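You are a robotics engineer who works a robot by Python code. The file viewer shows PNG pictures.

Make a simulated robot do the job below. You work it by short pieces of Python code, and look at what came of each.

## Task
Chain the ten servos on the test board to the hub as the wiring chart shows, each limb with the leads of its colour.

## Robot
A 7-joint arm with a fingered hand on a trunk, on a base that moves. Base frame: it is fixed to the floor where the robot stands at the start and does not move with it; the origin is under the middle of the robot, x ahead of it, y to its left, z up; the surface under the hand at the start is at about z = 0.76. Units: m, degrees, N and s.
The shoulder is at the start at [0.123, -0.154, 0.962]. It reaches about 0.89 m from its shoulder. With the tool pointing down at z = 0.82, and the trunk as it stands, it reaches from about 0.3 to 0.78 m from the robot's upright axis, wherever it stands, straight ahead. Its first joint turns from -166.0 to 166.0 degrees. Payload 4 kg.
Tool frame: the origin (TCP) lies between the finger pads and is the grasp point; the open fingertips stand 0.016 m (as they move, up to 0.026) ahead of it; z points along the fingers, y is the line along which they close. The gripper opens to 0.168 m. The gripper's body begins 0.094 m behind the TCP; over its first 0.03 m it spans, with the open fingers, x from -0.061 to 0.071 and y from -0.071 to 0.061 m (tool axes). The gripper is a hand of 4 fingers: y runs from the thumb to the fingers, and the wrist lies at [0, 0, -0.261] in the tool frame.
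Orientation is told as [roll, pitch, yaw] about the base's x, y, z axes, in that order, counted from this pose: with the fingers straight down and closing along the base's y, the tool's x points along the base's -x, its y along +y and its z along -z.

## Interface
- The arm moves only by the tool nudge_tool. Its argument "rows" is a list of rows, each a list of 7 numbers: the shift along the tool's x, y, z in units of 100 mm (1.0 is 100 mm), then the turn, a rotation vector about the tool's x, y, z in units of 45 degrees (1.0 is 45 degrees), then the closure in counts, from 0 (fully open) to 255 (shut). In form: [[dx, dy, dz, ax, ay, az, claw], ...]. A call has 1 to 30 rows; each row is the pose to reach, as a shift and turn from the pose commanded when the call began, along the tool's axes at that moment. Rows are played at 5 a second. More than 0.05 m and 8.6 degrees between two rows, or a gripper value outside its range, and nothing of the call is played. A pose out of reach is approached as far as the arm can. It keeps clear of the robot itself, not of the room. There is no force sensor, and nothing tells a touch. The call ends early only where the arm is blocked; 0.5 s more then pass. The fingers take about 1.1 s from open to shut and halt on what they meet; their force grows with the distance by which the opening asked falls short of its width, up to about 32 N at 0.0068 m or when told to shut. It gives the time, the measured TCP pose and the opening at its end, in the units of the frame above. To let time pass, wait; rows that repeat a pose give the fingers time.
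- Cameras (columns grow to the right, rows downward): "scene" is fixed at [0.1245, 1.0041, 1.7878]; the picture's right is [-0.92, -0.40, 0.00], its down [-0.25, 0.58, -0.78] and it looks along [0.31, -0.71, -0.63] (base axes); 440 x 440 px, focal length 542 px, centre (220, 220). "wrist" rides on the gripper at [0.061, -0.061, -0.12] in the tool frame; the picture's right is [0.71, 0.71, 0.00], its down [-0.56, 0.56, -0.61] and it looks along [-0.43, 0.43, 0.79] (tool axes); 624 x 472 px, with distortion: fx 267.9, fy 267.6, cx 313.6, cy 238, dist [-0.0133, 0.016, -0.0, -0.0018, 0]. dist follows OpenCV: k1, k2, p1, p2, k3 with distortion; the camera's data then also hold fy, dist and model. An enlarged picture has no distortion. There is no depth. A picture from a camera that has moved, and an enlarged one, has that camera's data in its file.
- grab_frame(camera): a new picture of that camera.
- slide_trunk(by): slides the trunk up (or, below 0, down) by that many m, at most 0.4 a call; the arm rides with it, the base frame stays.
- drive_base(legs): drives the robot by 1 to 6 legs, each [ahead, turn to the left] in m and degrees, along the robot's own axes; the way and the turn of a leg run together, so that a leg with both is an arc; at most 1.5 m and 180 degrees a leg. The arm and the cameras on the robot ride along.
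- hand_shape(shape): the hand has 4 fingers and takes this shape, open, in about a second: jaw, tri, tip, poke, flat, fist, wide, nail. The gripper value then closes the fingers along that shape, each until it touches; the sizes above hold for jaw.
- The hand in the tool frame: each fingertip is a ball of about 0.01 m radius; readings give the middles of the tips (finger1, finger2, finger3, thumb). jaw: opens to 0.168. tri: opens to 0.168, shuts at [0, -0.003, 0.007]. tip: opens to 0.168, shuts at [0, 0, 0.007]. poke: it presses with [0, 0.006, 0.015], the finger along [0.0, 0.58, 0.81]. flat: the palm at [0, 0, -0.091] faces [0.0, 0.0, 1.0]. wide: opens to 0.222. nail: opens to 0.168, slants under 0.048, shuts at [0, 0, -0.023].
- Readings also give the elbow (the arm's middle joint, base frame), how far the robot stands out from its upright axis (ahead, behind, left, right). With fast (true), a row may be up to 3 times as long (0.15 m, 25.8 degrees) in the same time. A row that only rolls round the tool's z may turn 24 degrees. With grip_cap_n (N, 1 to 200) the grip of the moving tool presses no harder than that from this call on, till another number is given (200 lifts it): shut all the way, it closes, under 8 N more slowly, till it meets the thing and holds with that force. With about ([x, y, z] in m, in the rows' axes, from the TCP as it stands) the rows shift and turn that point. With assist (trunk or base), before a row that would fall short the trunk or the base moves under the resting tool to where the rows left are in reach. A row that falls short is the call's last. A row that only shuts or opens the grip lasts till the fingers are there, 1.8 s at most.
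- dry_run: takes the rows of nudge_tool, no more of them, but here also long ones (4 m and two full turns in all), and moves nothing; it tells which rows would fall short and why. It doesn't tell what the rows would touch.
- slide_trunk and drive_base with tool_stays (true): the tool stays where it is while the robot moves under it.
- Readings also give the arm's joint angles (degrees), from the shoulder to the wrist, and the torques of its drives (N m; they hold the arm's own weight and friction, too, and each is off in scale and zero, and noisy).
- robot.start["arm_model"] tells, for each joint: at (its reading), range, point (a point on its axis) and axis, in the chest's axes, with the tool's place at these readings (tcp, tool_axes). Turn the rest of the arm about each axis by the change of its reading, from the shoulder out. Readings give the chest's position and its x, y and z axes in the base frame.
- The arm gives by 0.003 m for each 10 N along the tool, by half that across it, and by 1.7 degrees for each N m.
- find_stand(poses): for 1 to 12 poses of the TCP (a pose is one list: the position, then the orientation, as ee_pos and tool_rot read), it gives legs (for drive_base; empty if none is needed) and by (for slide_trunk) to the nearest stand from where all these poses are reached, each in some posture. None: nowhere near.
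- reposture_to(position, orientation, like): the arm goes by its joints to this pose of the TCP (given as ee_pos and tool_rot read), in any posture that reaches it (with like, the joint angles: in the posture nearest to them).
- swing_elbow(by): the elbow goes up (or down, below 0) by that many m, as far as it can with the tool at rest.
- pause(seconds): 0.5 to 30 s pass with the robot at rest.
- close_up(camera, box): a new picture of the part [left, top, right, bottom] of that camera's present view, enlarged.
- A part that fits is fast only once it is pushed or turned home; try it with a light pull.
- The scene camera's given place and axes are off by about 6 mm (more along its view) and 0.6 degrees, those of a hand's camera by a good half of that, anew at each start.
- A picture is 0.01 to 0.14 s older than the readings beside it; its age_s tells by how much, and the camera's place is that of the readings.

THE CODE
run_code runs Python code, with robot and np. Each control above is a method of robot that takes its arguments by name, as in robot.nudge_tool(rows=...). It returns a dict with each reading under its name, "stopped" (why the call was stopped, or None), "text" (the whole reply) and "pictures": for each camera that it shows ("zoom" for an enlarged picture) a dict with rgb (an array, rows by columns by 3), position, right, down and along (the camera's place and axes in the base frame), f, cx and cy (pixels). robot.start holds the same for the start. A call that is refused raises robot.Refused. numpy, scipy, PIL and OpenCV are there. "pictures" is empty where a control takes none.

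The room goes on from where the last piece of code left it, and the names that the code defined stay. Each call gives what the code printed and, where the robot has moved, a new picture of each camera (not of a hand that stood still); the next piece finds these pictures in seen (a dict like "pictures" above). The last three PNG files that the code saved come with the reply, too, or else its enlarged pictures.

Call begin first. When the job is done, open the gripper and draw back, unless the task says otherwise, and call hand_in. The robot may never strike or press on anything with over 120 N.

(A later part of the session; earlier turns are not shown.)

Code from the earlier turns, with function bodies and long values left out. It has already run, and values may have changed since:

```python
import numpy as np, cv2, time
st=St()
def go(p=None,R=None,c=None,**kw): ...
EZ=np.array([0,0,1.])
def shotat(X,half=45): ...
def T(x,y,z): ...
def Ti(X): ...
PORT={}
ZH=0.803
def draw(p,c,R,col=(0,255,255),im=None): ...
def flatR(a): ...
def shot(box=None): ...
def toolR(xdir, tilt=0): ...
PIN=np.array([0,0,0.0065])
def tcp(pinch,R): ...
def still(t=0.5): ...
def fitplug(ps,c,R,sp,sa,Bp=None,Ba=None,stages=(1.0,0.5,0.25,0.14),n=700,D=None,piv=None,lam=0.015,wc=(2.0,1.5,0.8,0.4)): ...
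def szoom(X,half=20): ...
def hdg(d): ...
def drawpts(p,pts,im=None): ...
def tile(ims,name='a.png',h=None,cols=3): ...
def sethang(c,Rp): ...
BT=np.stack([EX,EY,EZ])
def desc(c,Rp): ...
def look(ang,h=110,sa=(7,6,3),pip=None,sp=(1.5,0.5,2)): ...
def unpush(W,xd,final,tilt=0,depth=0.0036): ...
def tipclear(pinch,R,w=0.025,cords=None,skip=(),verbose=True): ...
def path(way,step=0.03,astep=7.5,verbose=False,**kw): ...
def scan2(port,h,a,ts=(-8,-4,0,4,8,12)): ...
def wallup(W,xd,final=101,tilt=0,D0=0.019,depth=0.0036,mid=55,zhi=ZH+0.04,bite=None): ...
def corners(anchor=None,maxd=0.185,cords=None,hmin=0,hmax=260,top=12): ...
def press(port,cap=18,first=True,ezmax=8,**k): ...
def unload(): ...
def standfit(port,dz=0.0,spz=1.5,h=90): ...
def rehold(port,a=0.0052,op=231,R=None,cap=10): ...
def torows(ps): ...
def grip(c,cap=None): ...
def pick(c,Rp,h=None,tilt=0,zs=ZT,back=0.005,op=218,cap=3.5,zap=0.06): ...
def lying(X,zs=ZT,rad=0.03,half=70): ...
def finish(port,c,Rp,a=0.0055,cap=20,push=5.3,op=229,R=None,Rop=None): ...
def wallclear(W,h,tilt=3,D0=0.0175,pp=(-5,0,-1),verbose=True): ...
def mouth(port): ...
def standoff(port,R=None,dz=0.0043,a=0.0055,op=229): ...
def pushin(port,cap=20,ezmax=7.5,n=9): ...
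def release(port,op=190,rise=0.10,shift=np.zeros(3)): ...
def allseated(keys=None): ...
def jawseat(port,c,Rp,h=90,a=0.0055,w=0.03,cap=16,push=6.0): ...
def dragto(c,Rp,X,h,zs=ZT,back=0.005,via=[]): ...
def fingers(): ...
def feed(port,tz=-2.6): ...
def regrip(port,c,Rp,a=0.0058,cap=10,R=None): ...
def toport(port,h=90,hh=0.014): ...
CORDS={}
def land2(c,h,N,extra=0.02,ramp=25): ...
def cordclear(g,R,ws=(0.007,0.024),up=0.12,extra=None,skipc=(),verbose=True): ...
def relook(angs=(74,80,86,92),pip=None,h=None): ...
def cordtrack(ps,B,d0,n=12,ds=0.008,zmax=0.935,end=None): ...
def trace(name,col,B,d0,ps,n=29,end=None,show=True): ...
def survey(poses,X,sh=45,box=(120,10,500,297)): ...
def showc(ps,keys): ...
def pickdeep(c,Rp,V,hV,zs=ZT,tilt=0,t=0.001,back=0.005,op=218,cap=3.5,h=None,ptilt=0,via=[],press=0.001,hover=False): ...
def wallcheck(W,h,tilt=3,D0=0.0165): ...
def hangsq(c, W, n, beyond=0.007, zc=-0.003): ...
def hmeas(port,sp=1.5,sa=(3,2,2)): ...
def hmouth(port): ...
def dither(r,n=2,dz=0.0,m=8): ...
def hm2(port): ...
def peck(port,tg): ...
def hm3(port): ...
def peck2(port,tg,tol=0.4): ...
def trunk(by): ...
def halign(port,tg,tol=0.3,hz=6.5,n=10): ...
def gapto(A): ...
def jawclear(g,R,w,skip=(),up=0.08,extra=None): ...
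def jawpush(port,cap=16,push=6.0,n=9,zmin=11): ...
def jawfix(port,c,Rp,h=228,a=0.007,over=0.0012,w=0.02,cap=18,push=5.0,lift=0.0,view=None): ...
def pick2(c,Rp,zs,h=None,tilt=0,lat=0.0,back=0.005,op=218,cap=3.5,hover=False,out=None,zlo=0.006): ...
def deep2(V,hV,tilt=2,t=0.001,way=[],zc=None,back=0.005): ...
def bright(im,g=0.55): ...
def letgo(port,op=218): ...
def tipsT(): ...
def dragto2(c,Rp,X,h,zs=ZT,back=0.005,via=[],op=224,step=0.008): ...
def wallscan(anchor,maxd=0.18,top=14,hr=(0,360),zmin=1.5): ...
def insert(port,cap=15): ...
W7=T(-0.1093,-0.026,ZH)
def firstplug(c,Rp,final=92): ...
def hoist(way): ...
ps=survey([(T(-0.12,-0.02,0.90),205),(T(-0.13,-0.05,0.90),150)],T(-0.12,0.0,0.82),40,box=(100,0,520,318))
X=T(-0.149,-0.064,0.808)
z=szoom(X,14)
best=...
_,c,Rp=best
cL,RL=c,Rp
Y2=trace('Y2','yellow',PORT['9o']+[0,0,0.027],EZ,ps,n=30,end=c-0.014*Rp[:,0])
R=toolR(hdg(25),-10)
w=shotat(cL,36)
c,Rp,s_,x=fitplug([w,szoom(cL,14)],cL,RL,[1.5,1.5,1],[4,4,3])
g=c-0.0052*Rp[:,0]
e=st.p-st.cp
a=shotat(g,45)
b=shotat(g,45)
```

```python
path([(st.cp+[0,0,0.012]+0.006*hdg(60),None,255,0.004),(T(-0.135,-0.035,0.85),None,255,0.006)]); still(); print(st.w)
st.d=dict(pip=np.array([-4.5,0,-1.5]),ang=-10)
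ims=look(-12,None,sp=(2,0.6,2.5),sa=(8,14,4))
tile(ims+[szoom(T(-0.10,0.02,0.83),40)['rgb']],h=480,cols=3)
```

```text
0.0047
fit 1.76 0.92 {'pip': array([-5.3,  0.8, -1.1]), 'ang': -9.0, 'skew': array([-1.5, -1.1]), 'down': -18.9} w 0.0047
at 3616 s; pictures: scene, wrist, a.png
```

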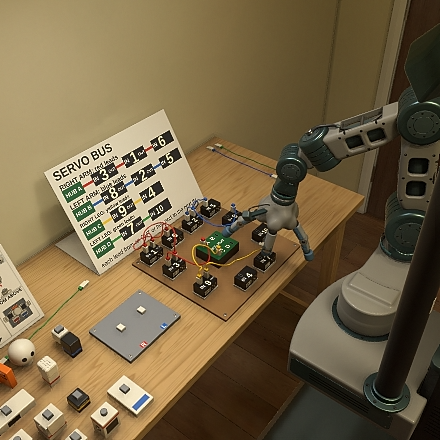

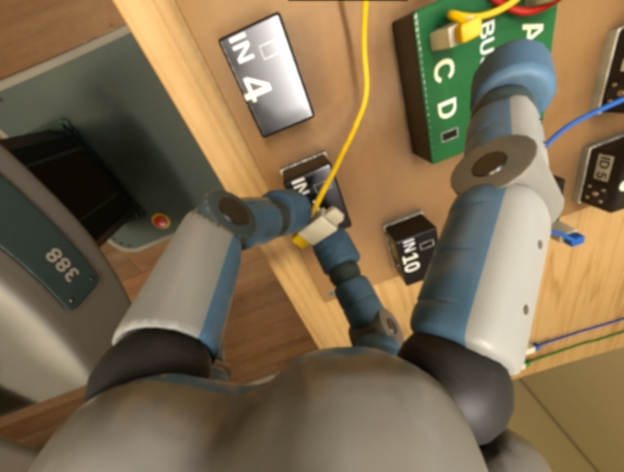

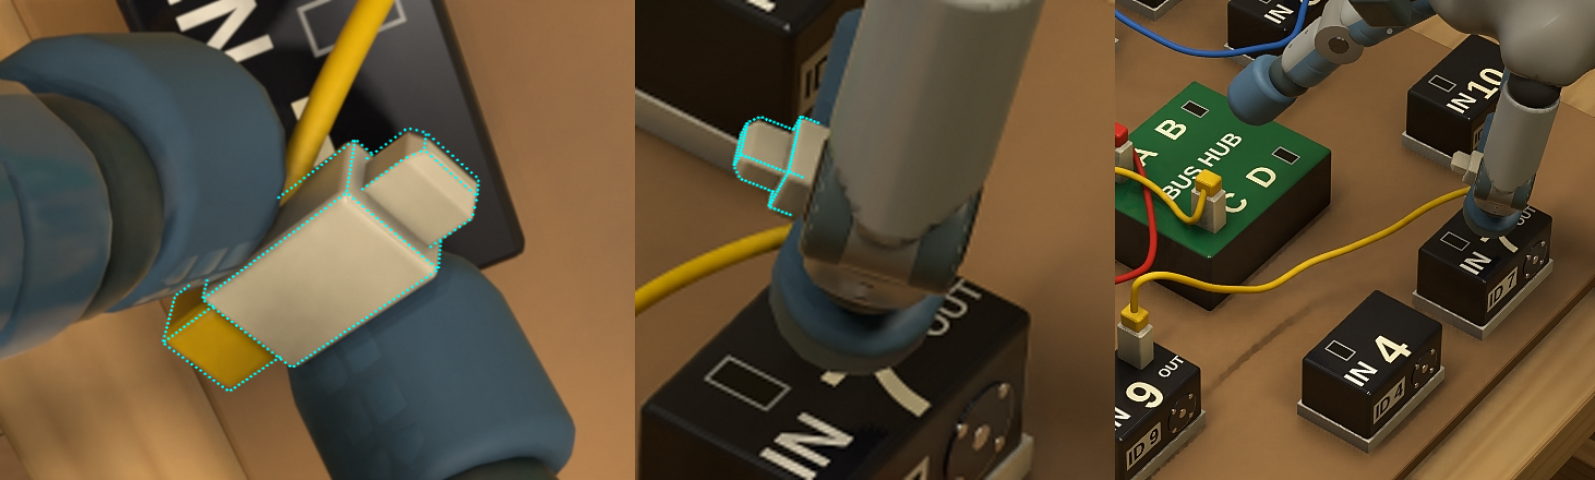

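```python
grip(255,cap=5)
go(T(-0.105,0.02,0.915),toolR(hdg(40),0),step=0.007,astep=3); still(); z0=szoom(T(-0.08,0.05,0.86),40)['rgb']
go(None,toolR(hdg(100),0),astep=3); still(); z1=szoom(T(-0.08,0.05,0.86),40)['rgb']; a1=shotat(st.p,80)['rgb']
go(None,toolR(hdg(185),0),astep=3); still(); z2=szoom(T(-0.08,0.05,0.86),40)['rgb']; a2=shotat(st.p,80)['rgb']; print(st.w)
tile([z0,z1,z2,a1,a2],h=450,cols=3)
```

```text
0.0047
at 3632 s; pictures: scene, wrist, a.png
```

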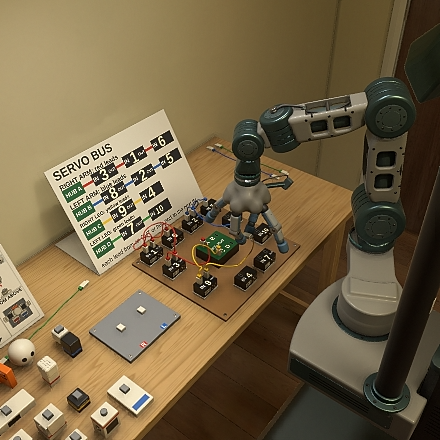

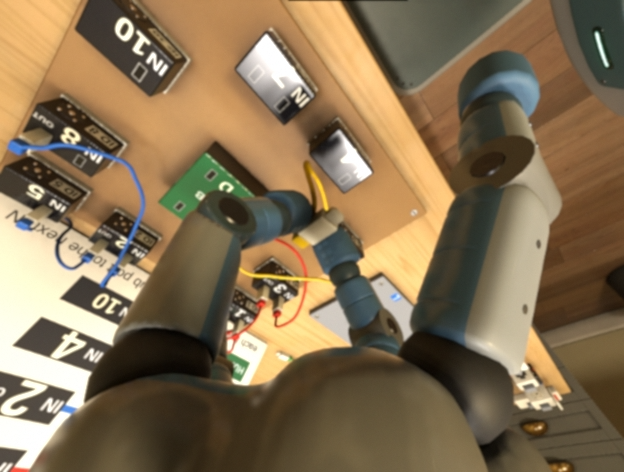

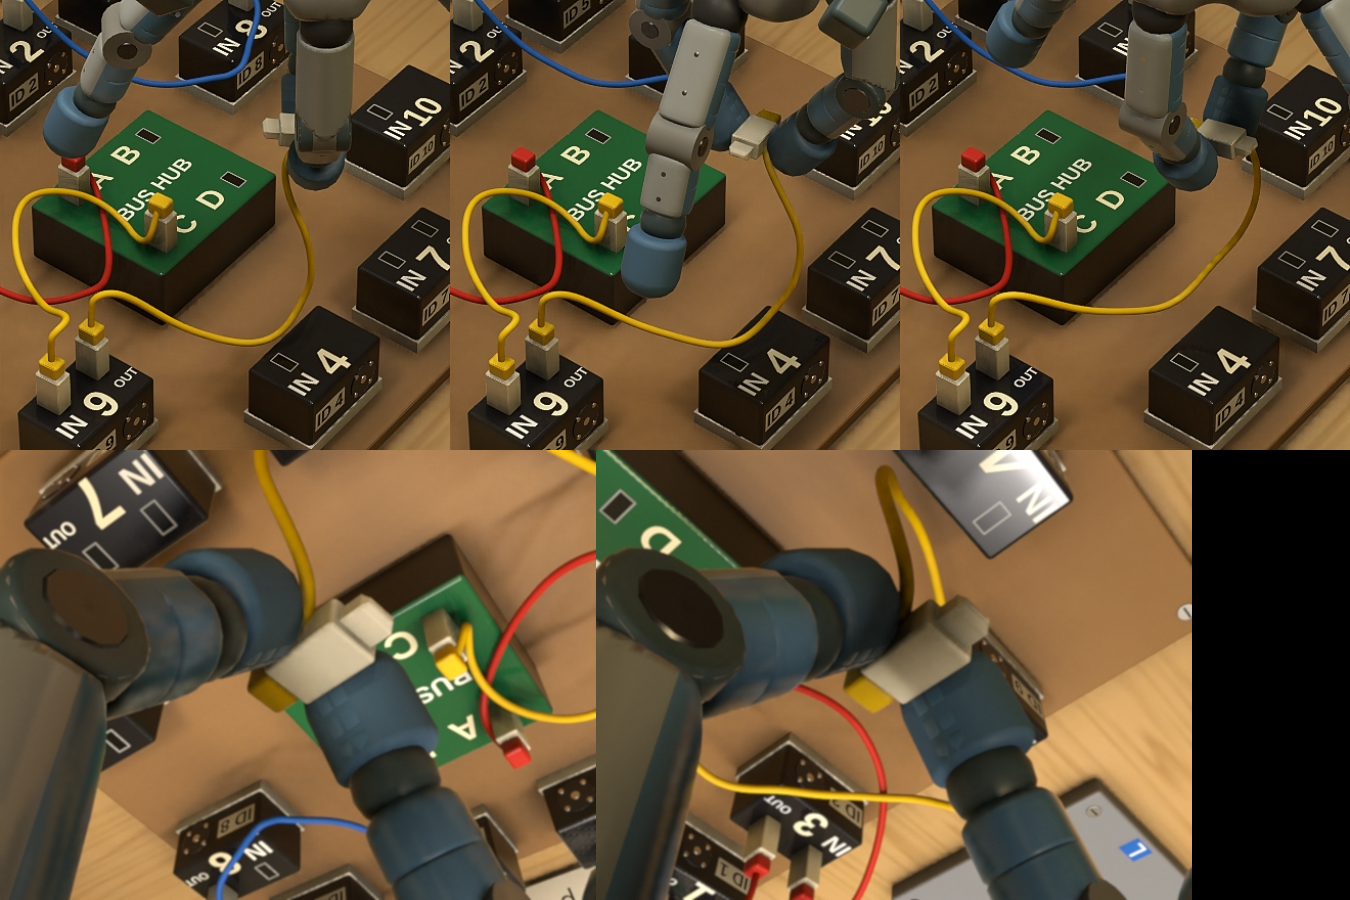

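```python
grip(255,cap=4)
go(np.r_[(W7-0.026*hdg(181))[:2],0.875],toolR(hdg(181),12),step=0.007,astep=4); ims0=look(-9,None,sp=(1.5,0.6,1.5),sa=(5,8,3)); z0=szoom(T(-0.08,0.02,0.83),36)['rgb']
assert st.d['ang']>-16
a=wallup(W7,hdg(181),99,12,0.0150,zhi=0.834); z=szoom(T(-0.08,0.02,0.83),36)['rgb']
go(st.cp+[0,0,0.035],step=0.008); go(None,toolR(hdg(255),0),astep=4); still()
ims=relook(angs=(76,84,92,100))
tile([z0,z]+ims+[szoom(T(-0.08,0.04,0.83),45)['rgb']],h=450,cols=3)
```

```text
fit 1.67 0.65 {'pip': array([-5.2,  0.9, -1.1]), 'ang': -8.6, 'skew': array([-0.6, -0.9]), 'down': 3.4} w 0.0048
 wall err [-1.3  0.6 -0.9] 0.0049
fit 1.33 {'pip': array([-1.4, -0.1,  0.6]), 'ang': 98.9, 'skew': array([0., 1.]), 'down': 81.0} w 0.0049
at 3652 s; pictures: scene, wrist, a.png
```

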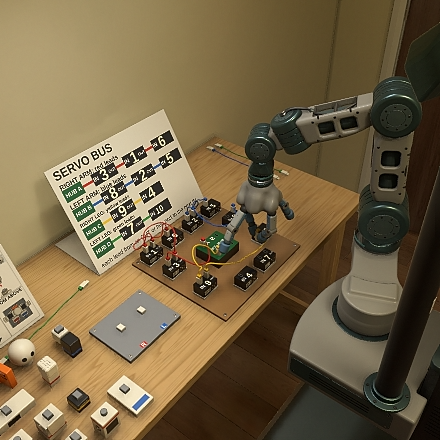

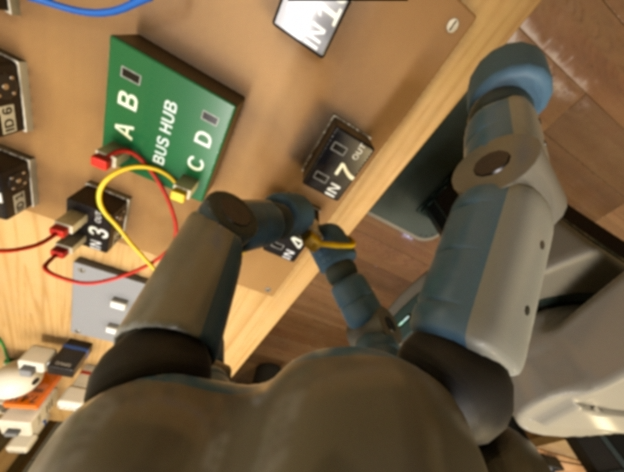

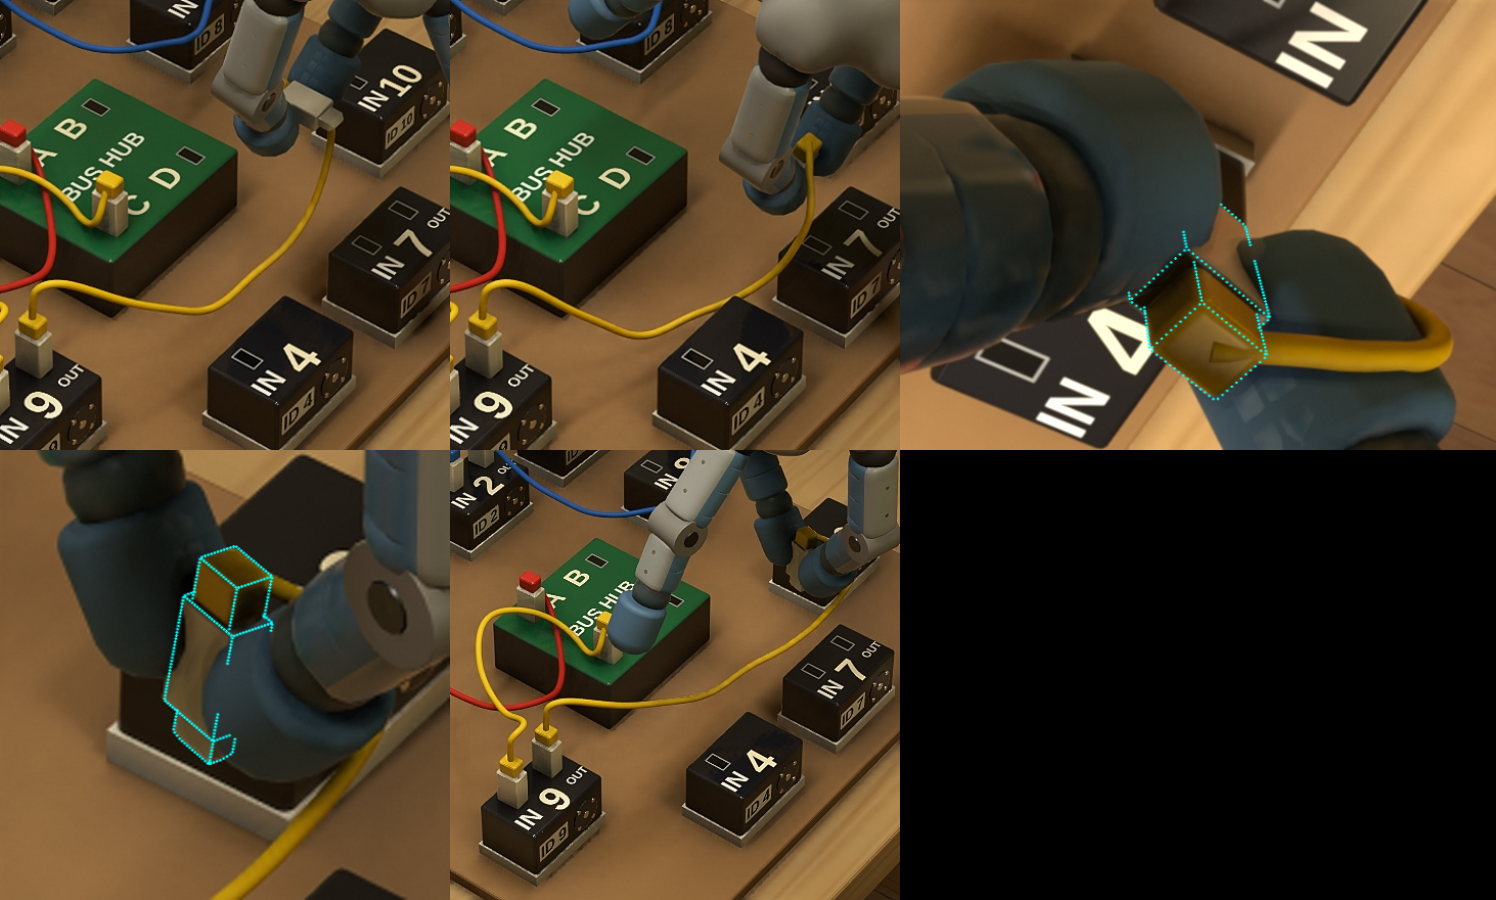

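```python
go(st.cp+[0,0,0.02],step=0.006); path([(T(-0.11,-0.005,0.895),toolR(hdg(170),0),255,0.006),(T(-0.125,0.04,0.89),toolR(hdg(90),0),255,0.006)],astep=4); still()
z0=szoom(T(-0.10,0.06,0.84),40)['rgb']; ims=relook(angs=(90,96,102))
tile([z0,shot()['rgb']]+ims,h=450,cols=2)
```

```text
fit 1.02 {'pip': array([-3.3, -0.3,  1.7]), 'ang': 100.3, 'skew': array([-1.3,  1.2]), 'down': 79.5} w 0.0049
at 3663 s; pictures: scene, wrist, a.png
```

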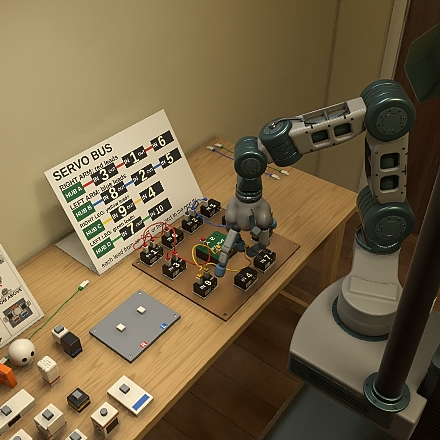

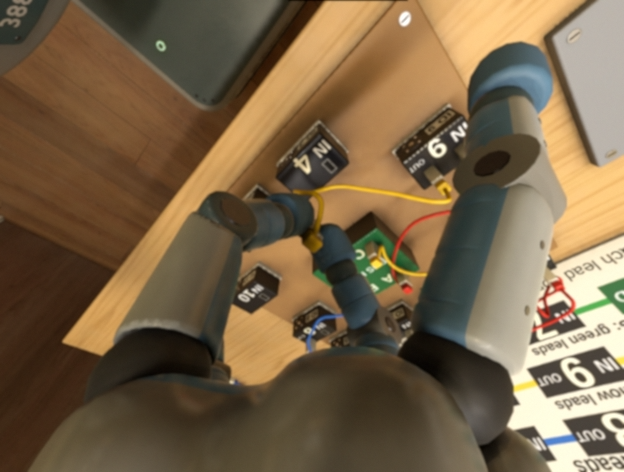

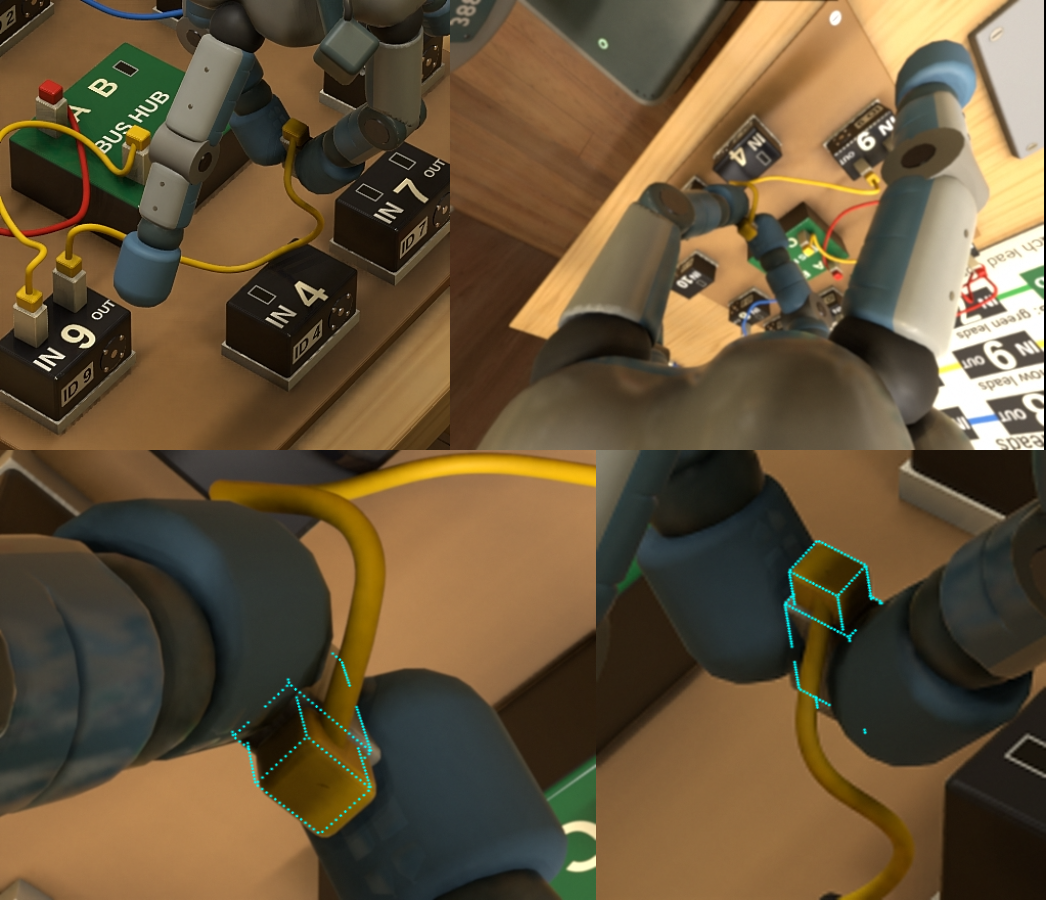

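```python
path([(T(-0.135,0.125,0.89),None,255,0.007),(T(-0.135,0.125,0.85),None,255,0.006),(T(-0.128,0.095,0.835),None,255,0.004)]); still(); print(tipsT())
tile([szoom(T(-0.11,0.10,0.82),36)['rgb'],shot([120,60,520,362])['rgb']],h=550,cols=2)
```

```text
[[-130, 201, 832], [-118, 96, 828], [-130, -10, 834], [-139, 95, 827]]
at 3670 s; pictures: scene, wrist, a.png
```

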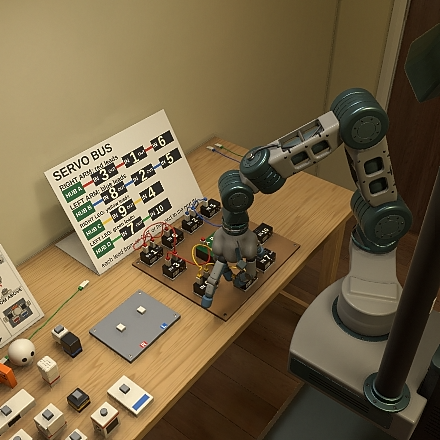

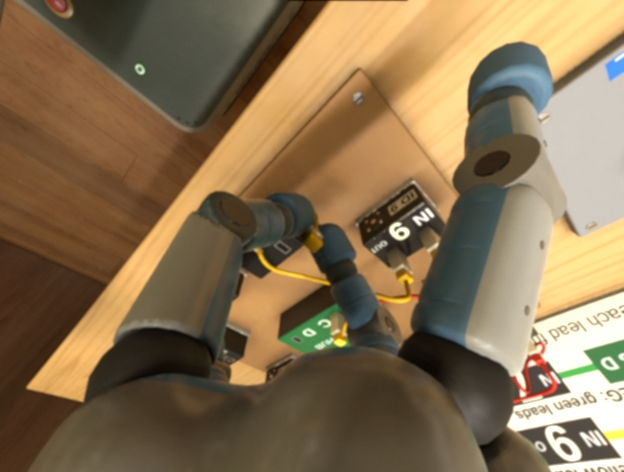

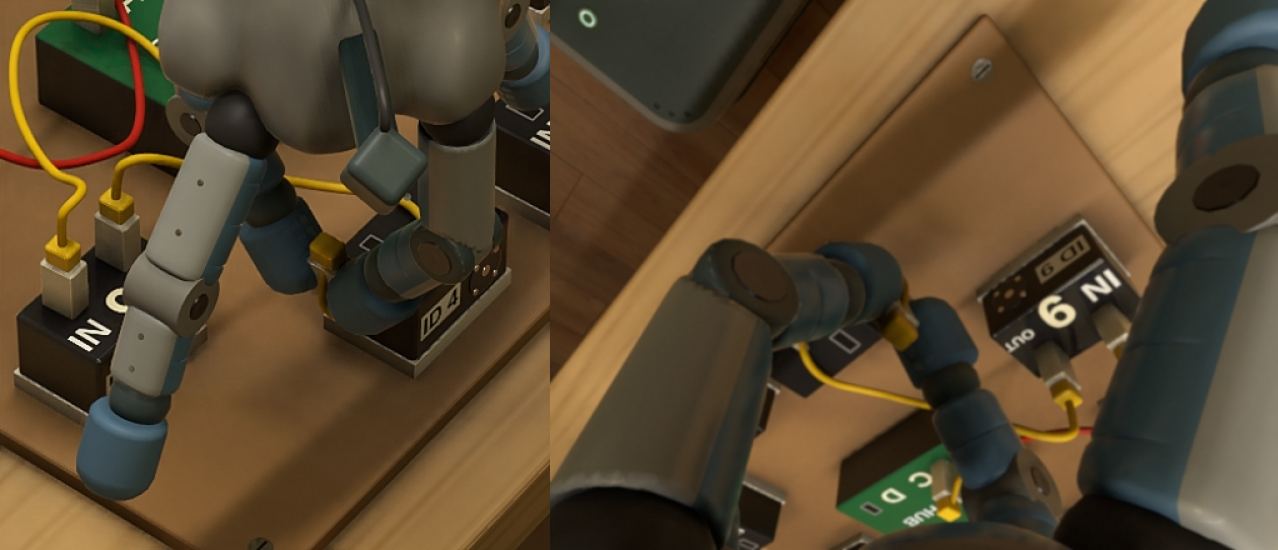

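```python
st.d['pip']=np.array([-2.5,0,1.0]); st.d['ang']=100.0
unpush(T(-0.119,0.0688,ZH),hdg(90),85,tilt=2); still()
ims=relook(angs=(80,86,92,98))
tile([bright(i,0.7) for i in ims]+[szoom(T(-0.11,0.08,0.82),30)['rgb'],shot([120,60,520,362])['rgb']],h=450,cols=2)
```

```text
fit 1.33 {'pip': array([-2. ,  0.1,  1. ]), 'ang': 99.2, 'skew': array([ 0. , -0.1]), 'down': 78.9} w 0.0049
at 3675 s; pictures: scene, wrist, a.png
```

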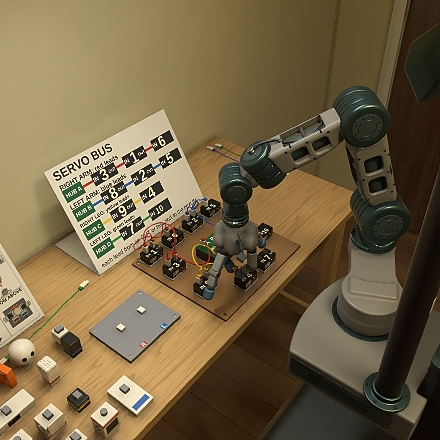

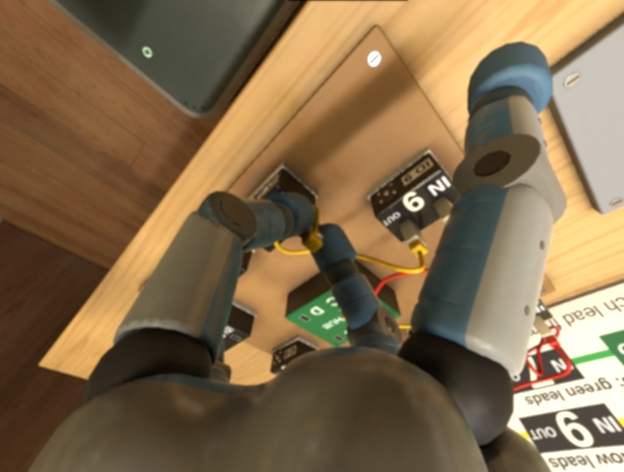

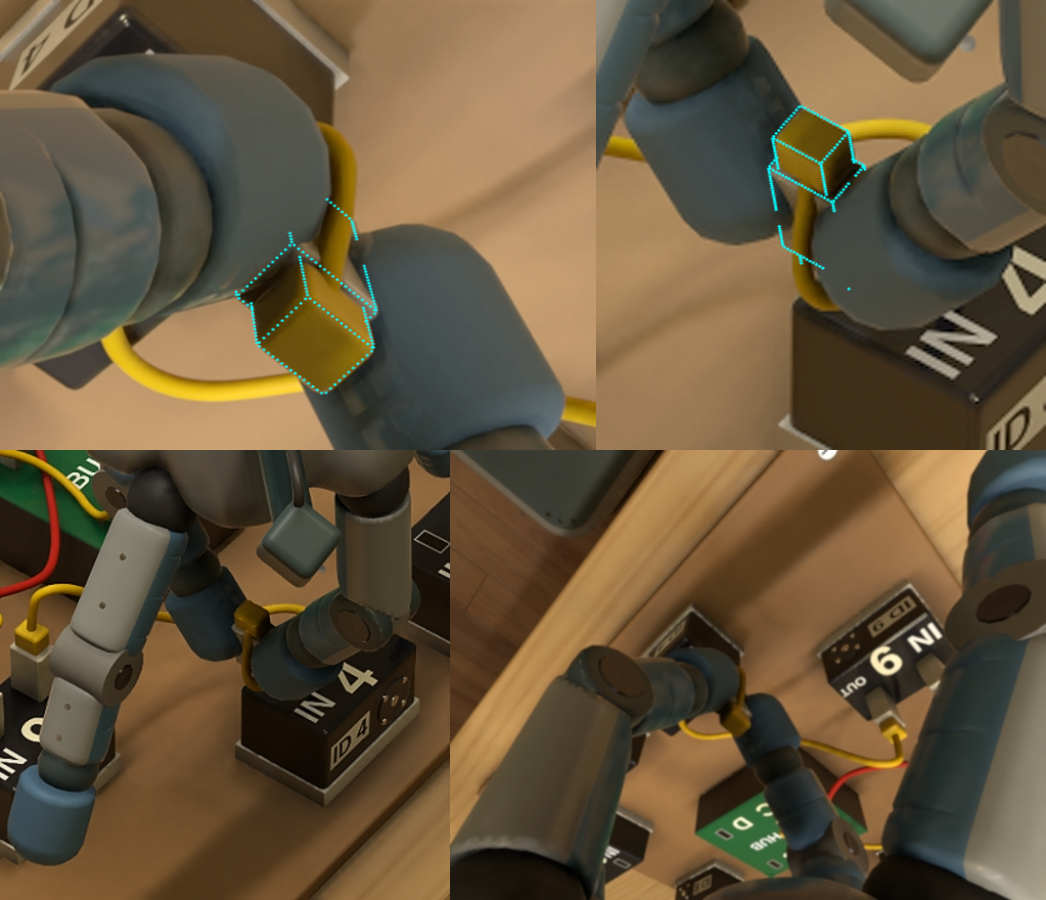

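```python
import inspect
ims=relook(angs=(86,92,99,104))
p=shot()
tile([bright(i,0.7) for i in ims]+[p['rgb'],szoom(T(-0.11,0.06,0.81),45)['rgb']],cols=2)
```

```text
fit 1.35 {'pip': array([-2.2, -0.2,  1.6]), 'ang': 102.0, 'skew': array([-1.6,  1.5]), 'down': 76.0} w 0.0049
at 3675 s; pictures: a.png
```

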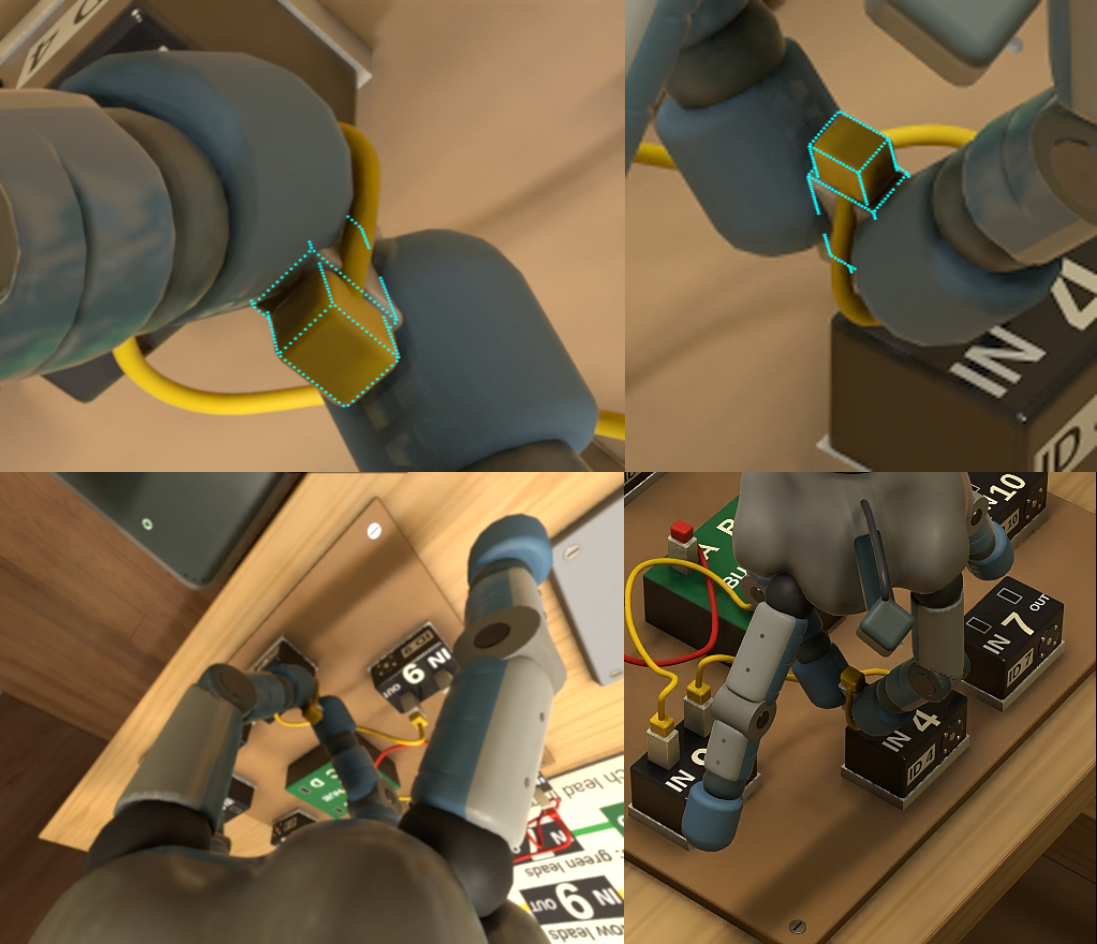

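```python
def unpush2(W,xd,final,tilt=0,depth=0.005):
    R=toolR(xd,tilt); pp=st.d['pip']/1000; th0=st.d['ang']+tilt; v=np.array((0.0155,-0.0045 if st.thick else -0.0023))-[pp[0],pp[2]]
    def P(th,back=0):
        t=np.radians(th); return tcp(W-(v[0]*np.cos(t)+v[1]*np.sin(t)-back)*xd+(v[0]*np.sin(t)-v[1]*np.cos(t)-depth)*EZ,R)
    way=[(P(th0,0.004),R,255,0.006),(None,None,255),(P(th0),R,255,0.002)]
    way+=[(P(t),R,255) for t in np.linspace(th0,final+tilt,5)[1:]]; path(way); still()
    print('err',np.round(BT@(st.p-st.cp)*1000,1),'pinch',np.round(Ti(st.p+st.R@PIN)*1000,1))
    return P
Pf=unpush2(T(-0.119,0.0688,ZH),hdg(90),80,tilt=2)
ims=relook(angs=(80,86,92,99))
tile([bright(i,0.7) for i in ims]+[szoom(T(-0.119,0.07,0.81),14)['rgb']],cols=3)
```

```text
err [-1.9  1.8 -1.9] pinch [-120.9   72.   814.2]
fit 1.17 {'pip': array([-2.4, -0.3,  2.4]), 'ang': 94.5, 'skew': array([-4.1,  1.1]), 'down': 82.3} w 0.0049
at 3678 s; pictures: scene, wrist, a.png
```

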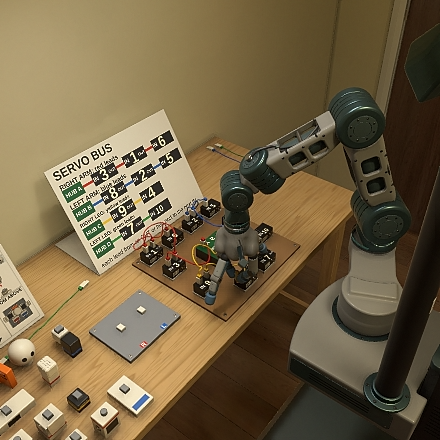

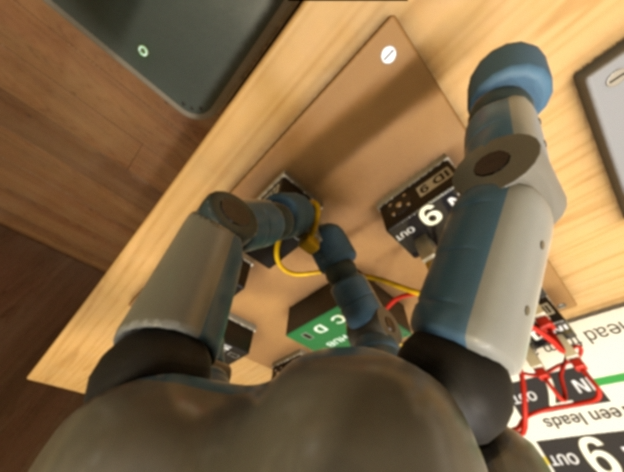

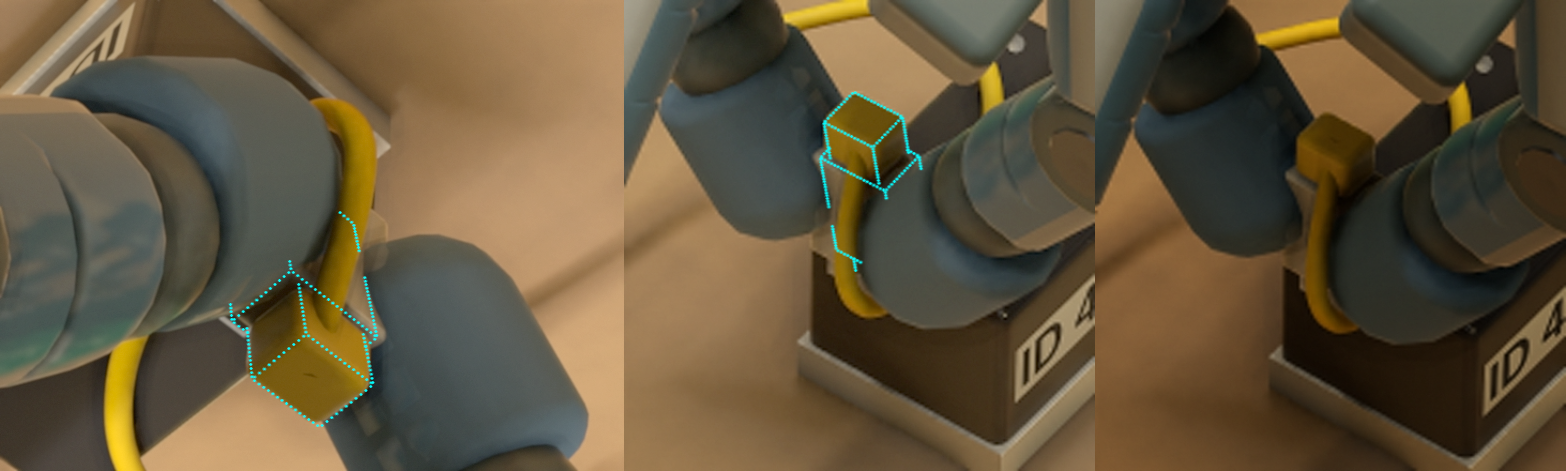

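```python
xd=hdg(90)
path([(st.cp+0.005*xd,None,255,0.003),(st.cp+0.005*xd+[0,0,0.02],None,255,0.008)]); still()
ims=relook(angs=(74,80,86,92,99))
p=shot()
tile([bright(i,0.7) for i in ims]+[p['rgb'],szoom(T(-0.10,0.07,0.81),35)['rgb']],cols=2)
```

```text
fit 1.27 {'pip': array([-3.9,  0.8,  1.8]), 'ang': 96.8, 'skew': array([-3.9,  0.4]), 'down': 80.5} w 0.0049
at 3680 s; pictures: scene, wrist, a.png
```

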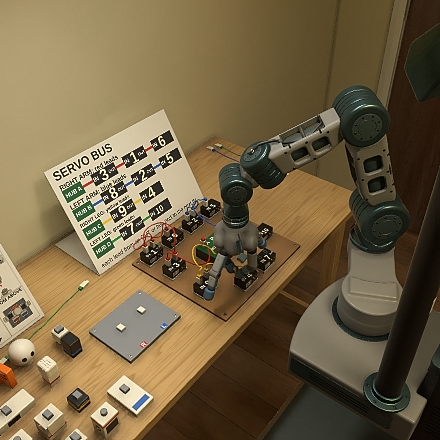

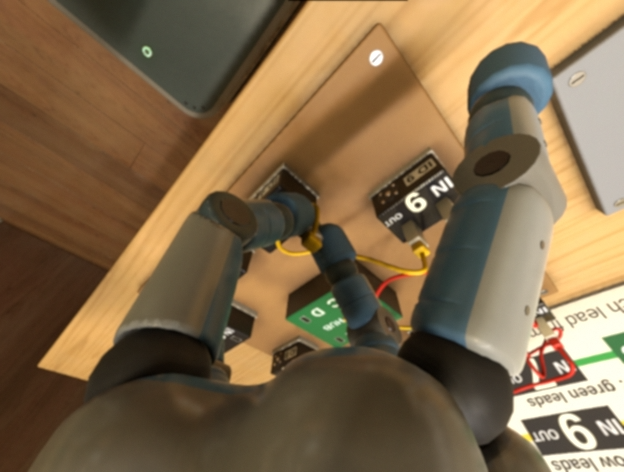

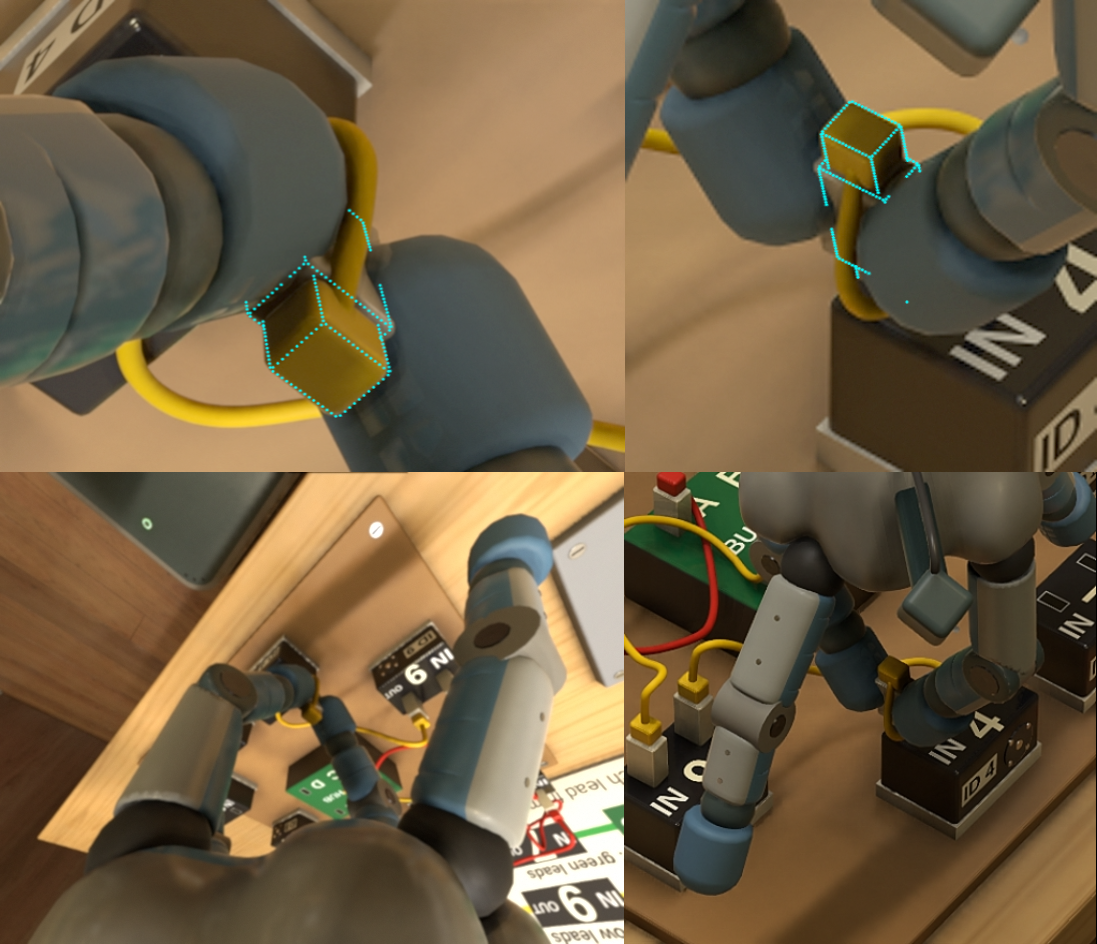

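```python
R=toolR(hdg(90),2)
path([(T(-0.119,0.075,0.90),R,255,0.012),(T(-0.119,0.04,0.95),R,255,0.012),(T(-0.119,-0.01,0.945),R,255,0.012)]); still()
print(np.linalg.norm(st.p+[0,0,0.005]-(PORT['9o']+[0,0,0.027])))
p=shot(); ims=relook(angs=(80,86,92,99))
tile([bright(i,0.7) for i in ims]+[p['rgb'],szoom(T(-0.10,0.05,0.87),45)['rgb']],cols=2)
```

```text
0.18322776491358456
fit 1.14 {'pip': array([-3.1,  0.6,  1.6]), 'ang': 97.5, 'skew': array([-3.1,  2.7]), 'down': 80.1} w 0.0049
at 3684 s; pictures: scene, wrist, a.png
```

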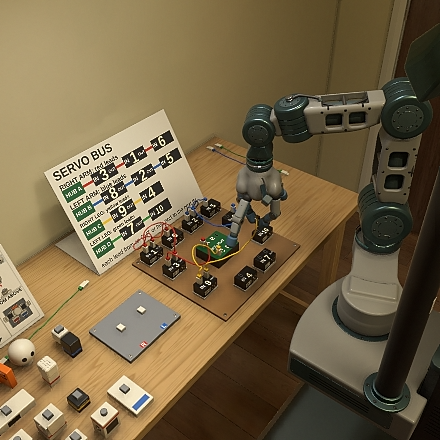

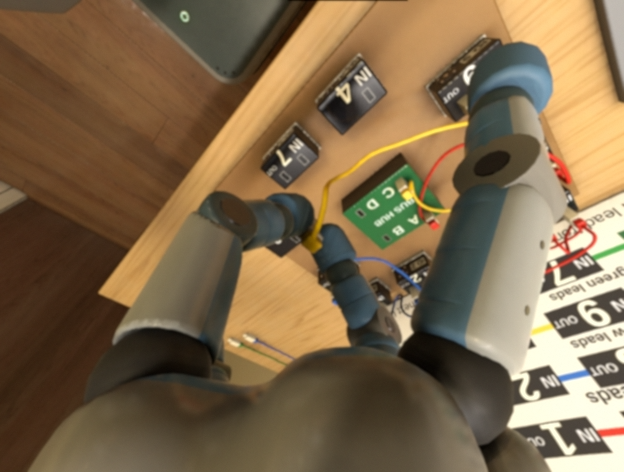

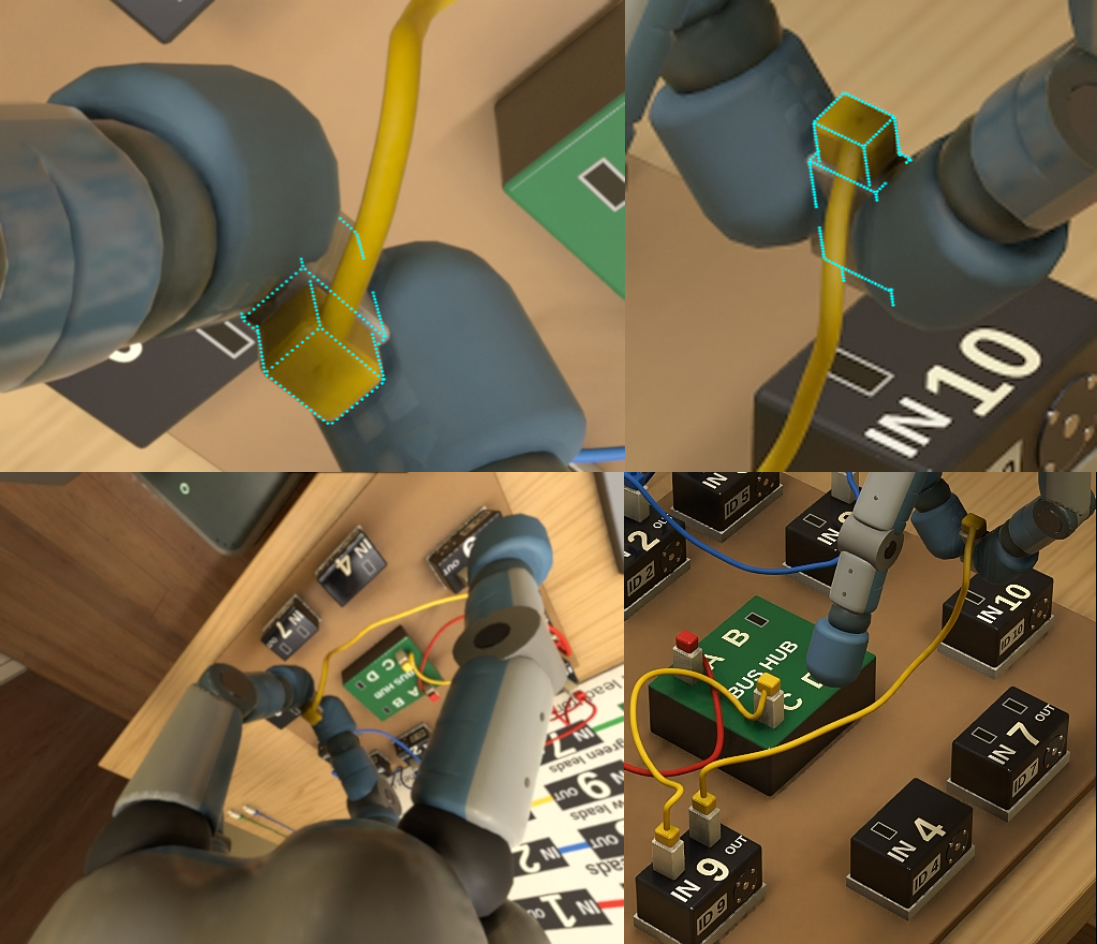

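```python
path([(T(-0.119,-0.045,0.90),R,255,0.012),(T(-0.119,-0.045,0.845),R,255,0.012),(T(-0.119,-0.005,0.84),R,255,0.008)]); still()
p=shot(); ims=relook(angs=(80,86,92,99))
tile([bright(i,0.7) for i in ims]+[p['rgb'],szoom(T(-0.10,0.04,0.82),40)['rgb']],cols=2)
```

```text
fit 1.11 {'pip': array([-1.9, -0.1,  0.9]), 'ang': 96.3, 'skew': array([-0.3, -0. ]), 'down': 81.8} w 0.0049
at 3688 s; pictures: scene, wrist, a.png
```

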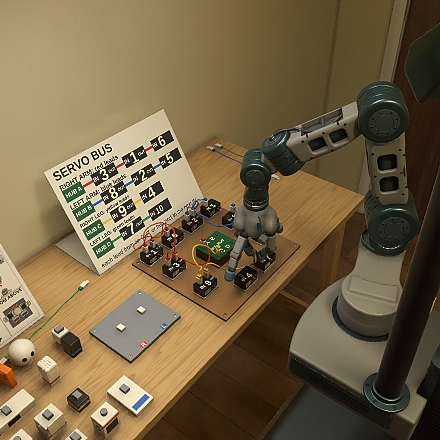

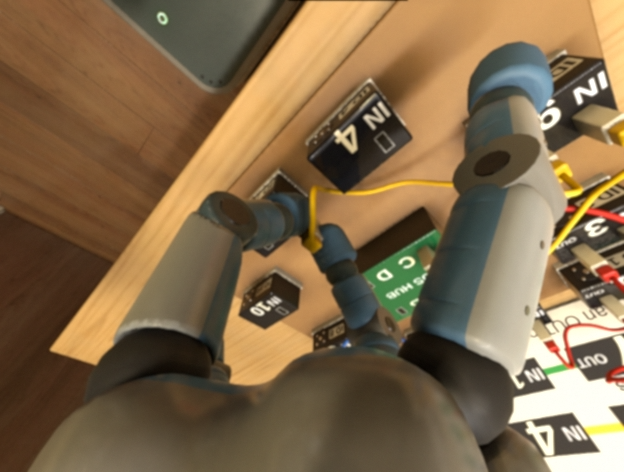

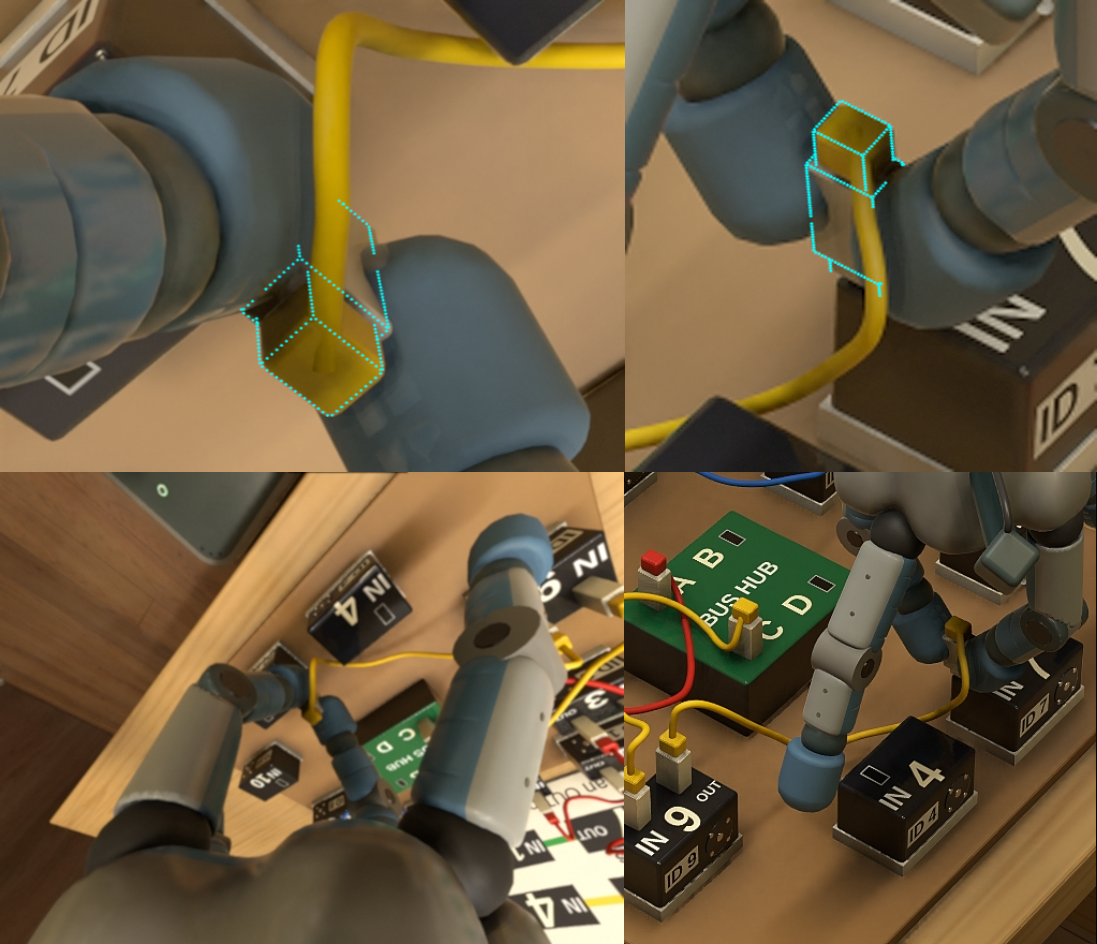

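```python
Pf=unpush2(T(-0.119,-0.0155,ZH),hdg(90),78,tilt=2)
path([(st.cp+0.005*xd,None,255,0.003),(st.cp+0.005*xd+[0,0,0.02],None,255,0.008)]); still()
ims=relook(angs=(74,80,86,92,99))
tile([bright(i,0.7) for i in ims]+[szoom(T(-0.119,0.0,0.82),20)['rgb']],cols=3)
```

```text
err [-2.3  2.3 -1.2] pinch [-121.3  -13.1  814.5]
fit 0.99 {'pip': array([-1.9, -0.1,  0.7]), 'ang': 93.0, 'skew': array([-1.1, -0.8]), 'down': 84.9} w 0.0049
at 3693 s; pictures: scene, wrist, a.png
```

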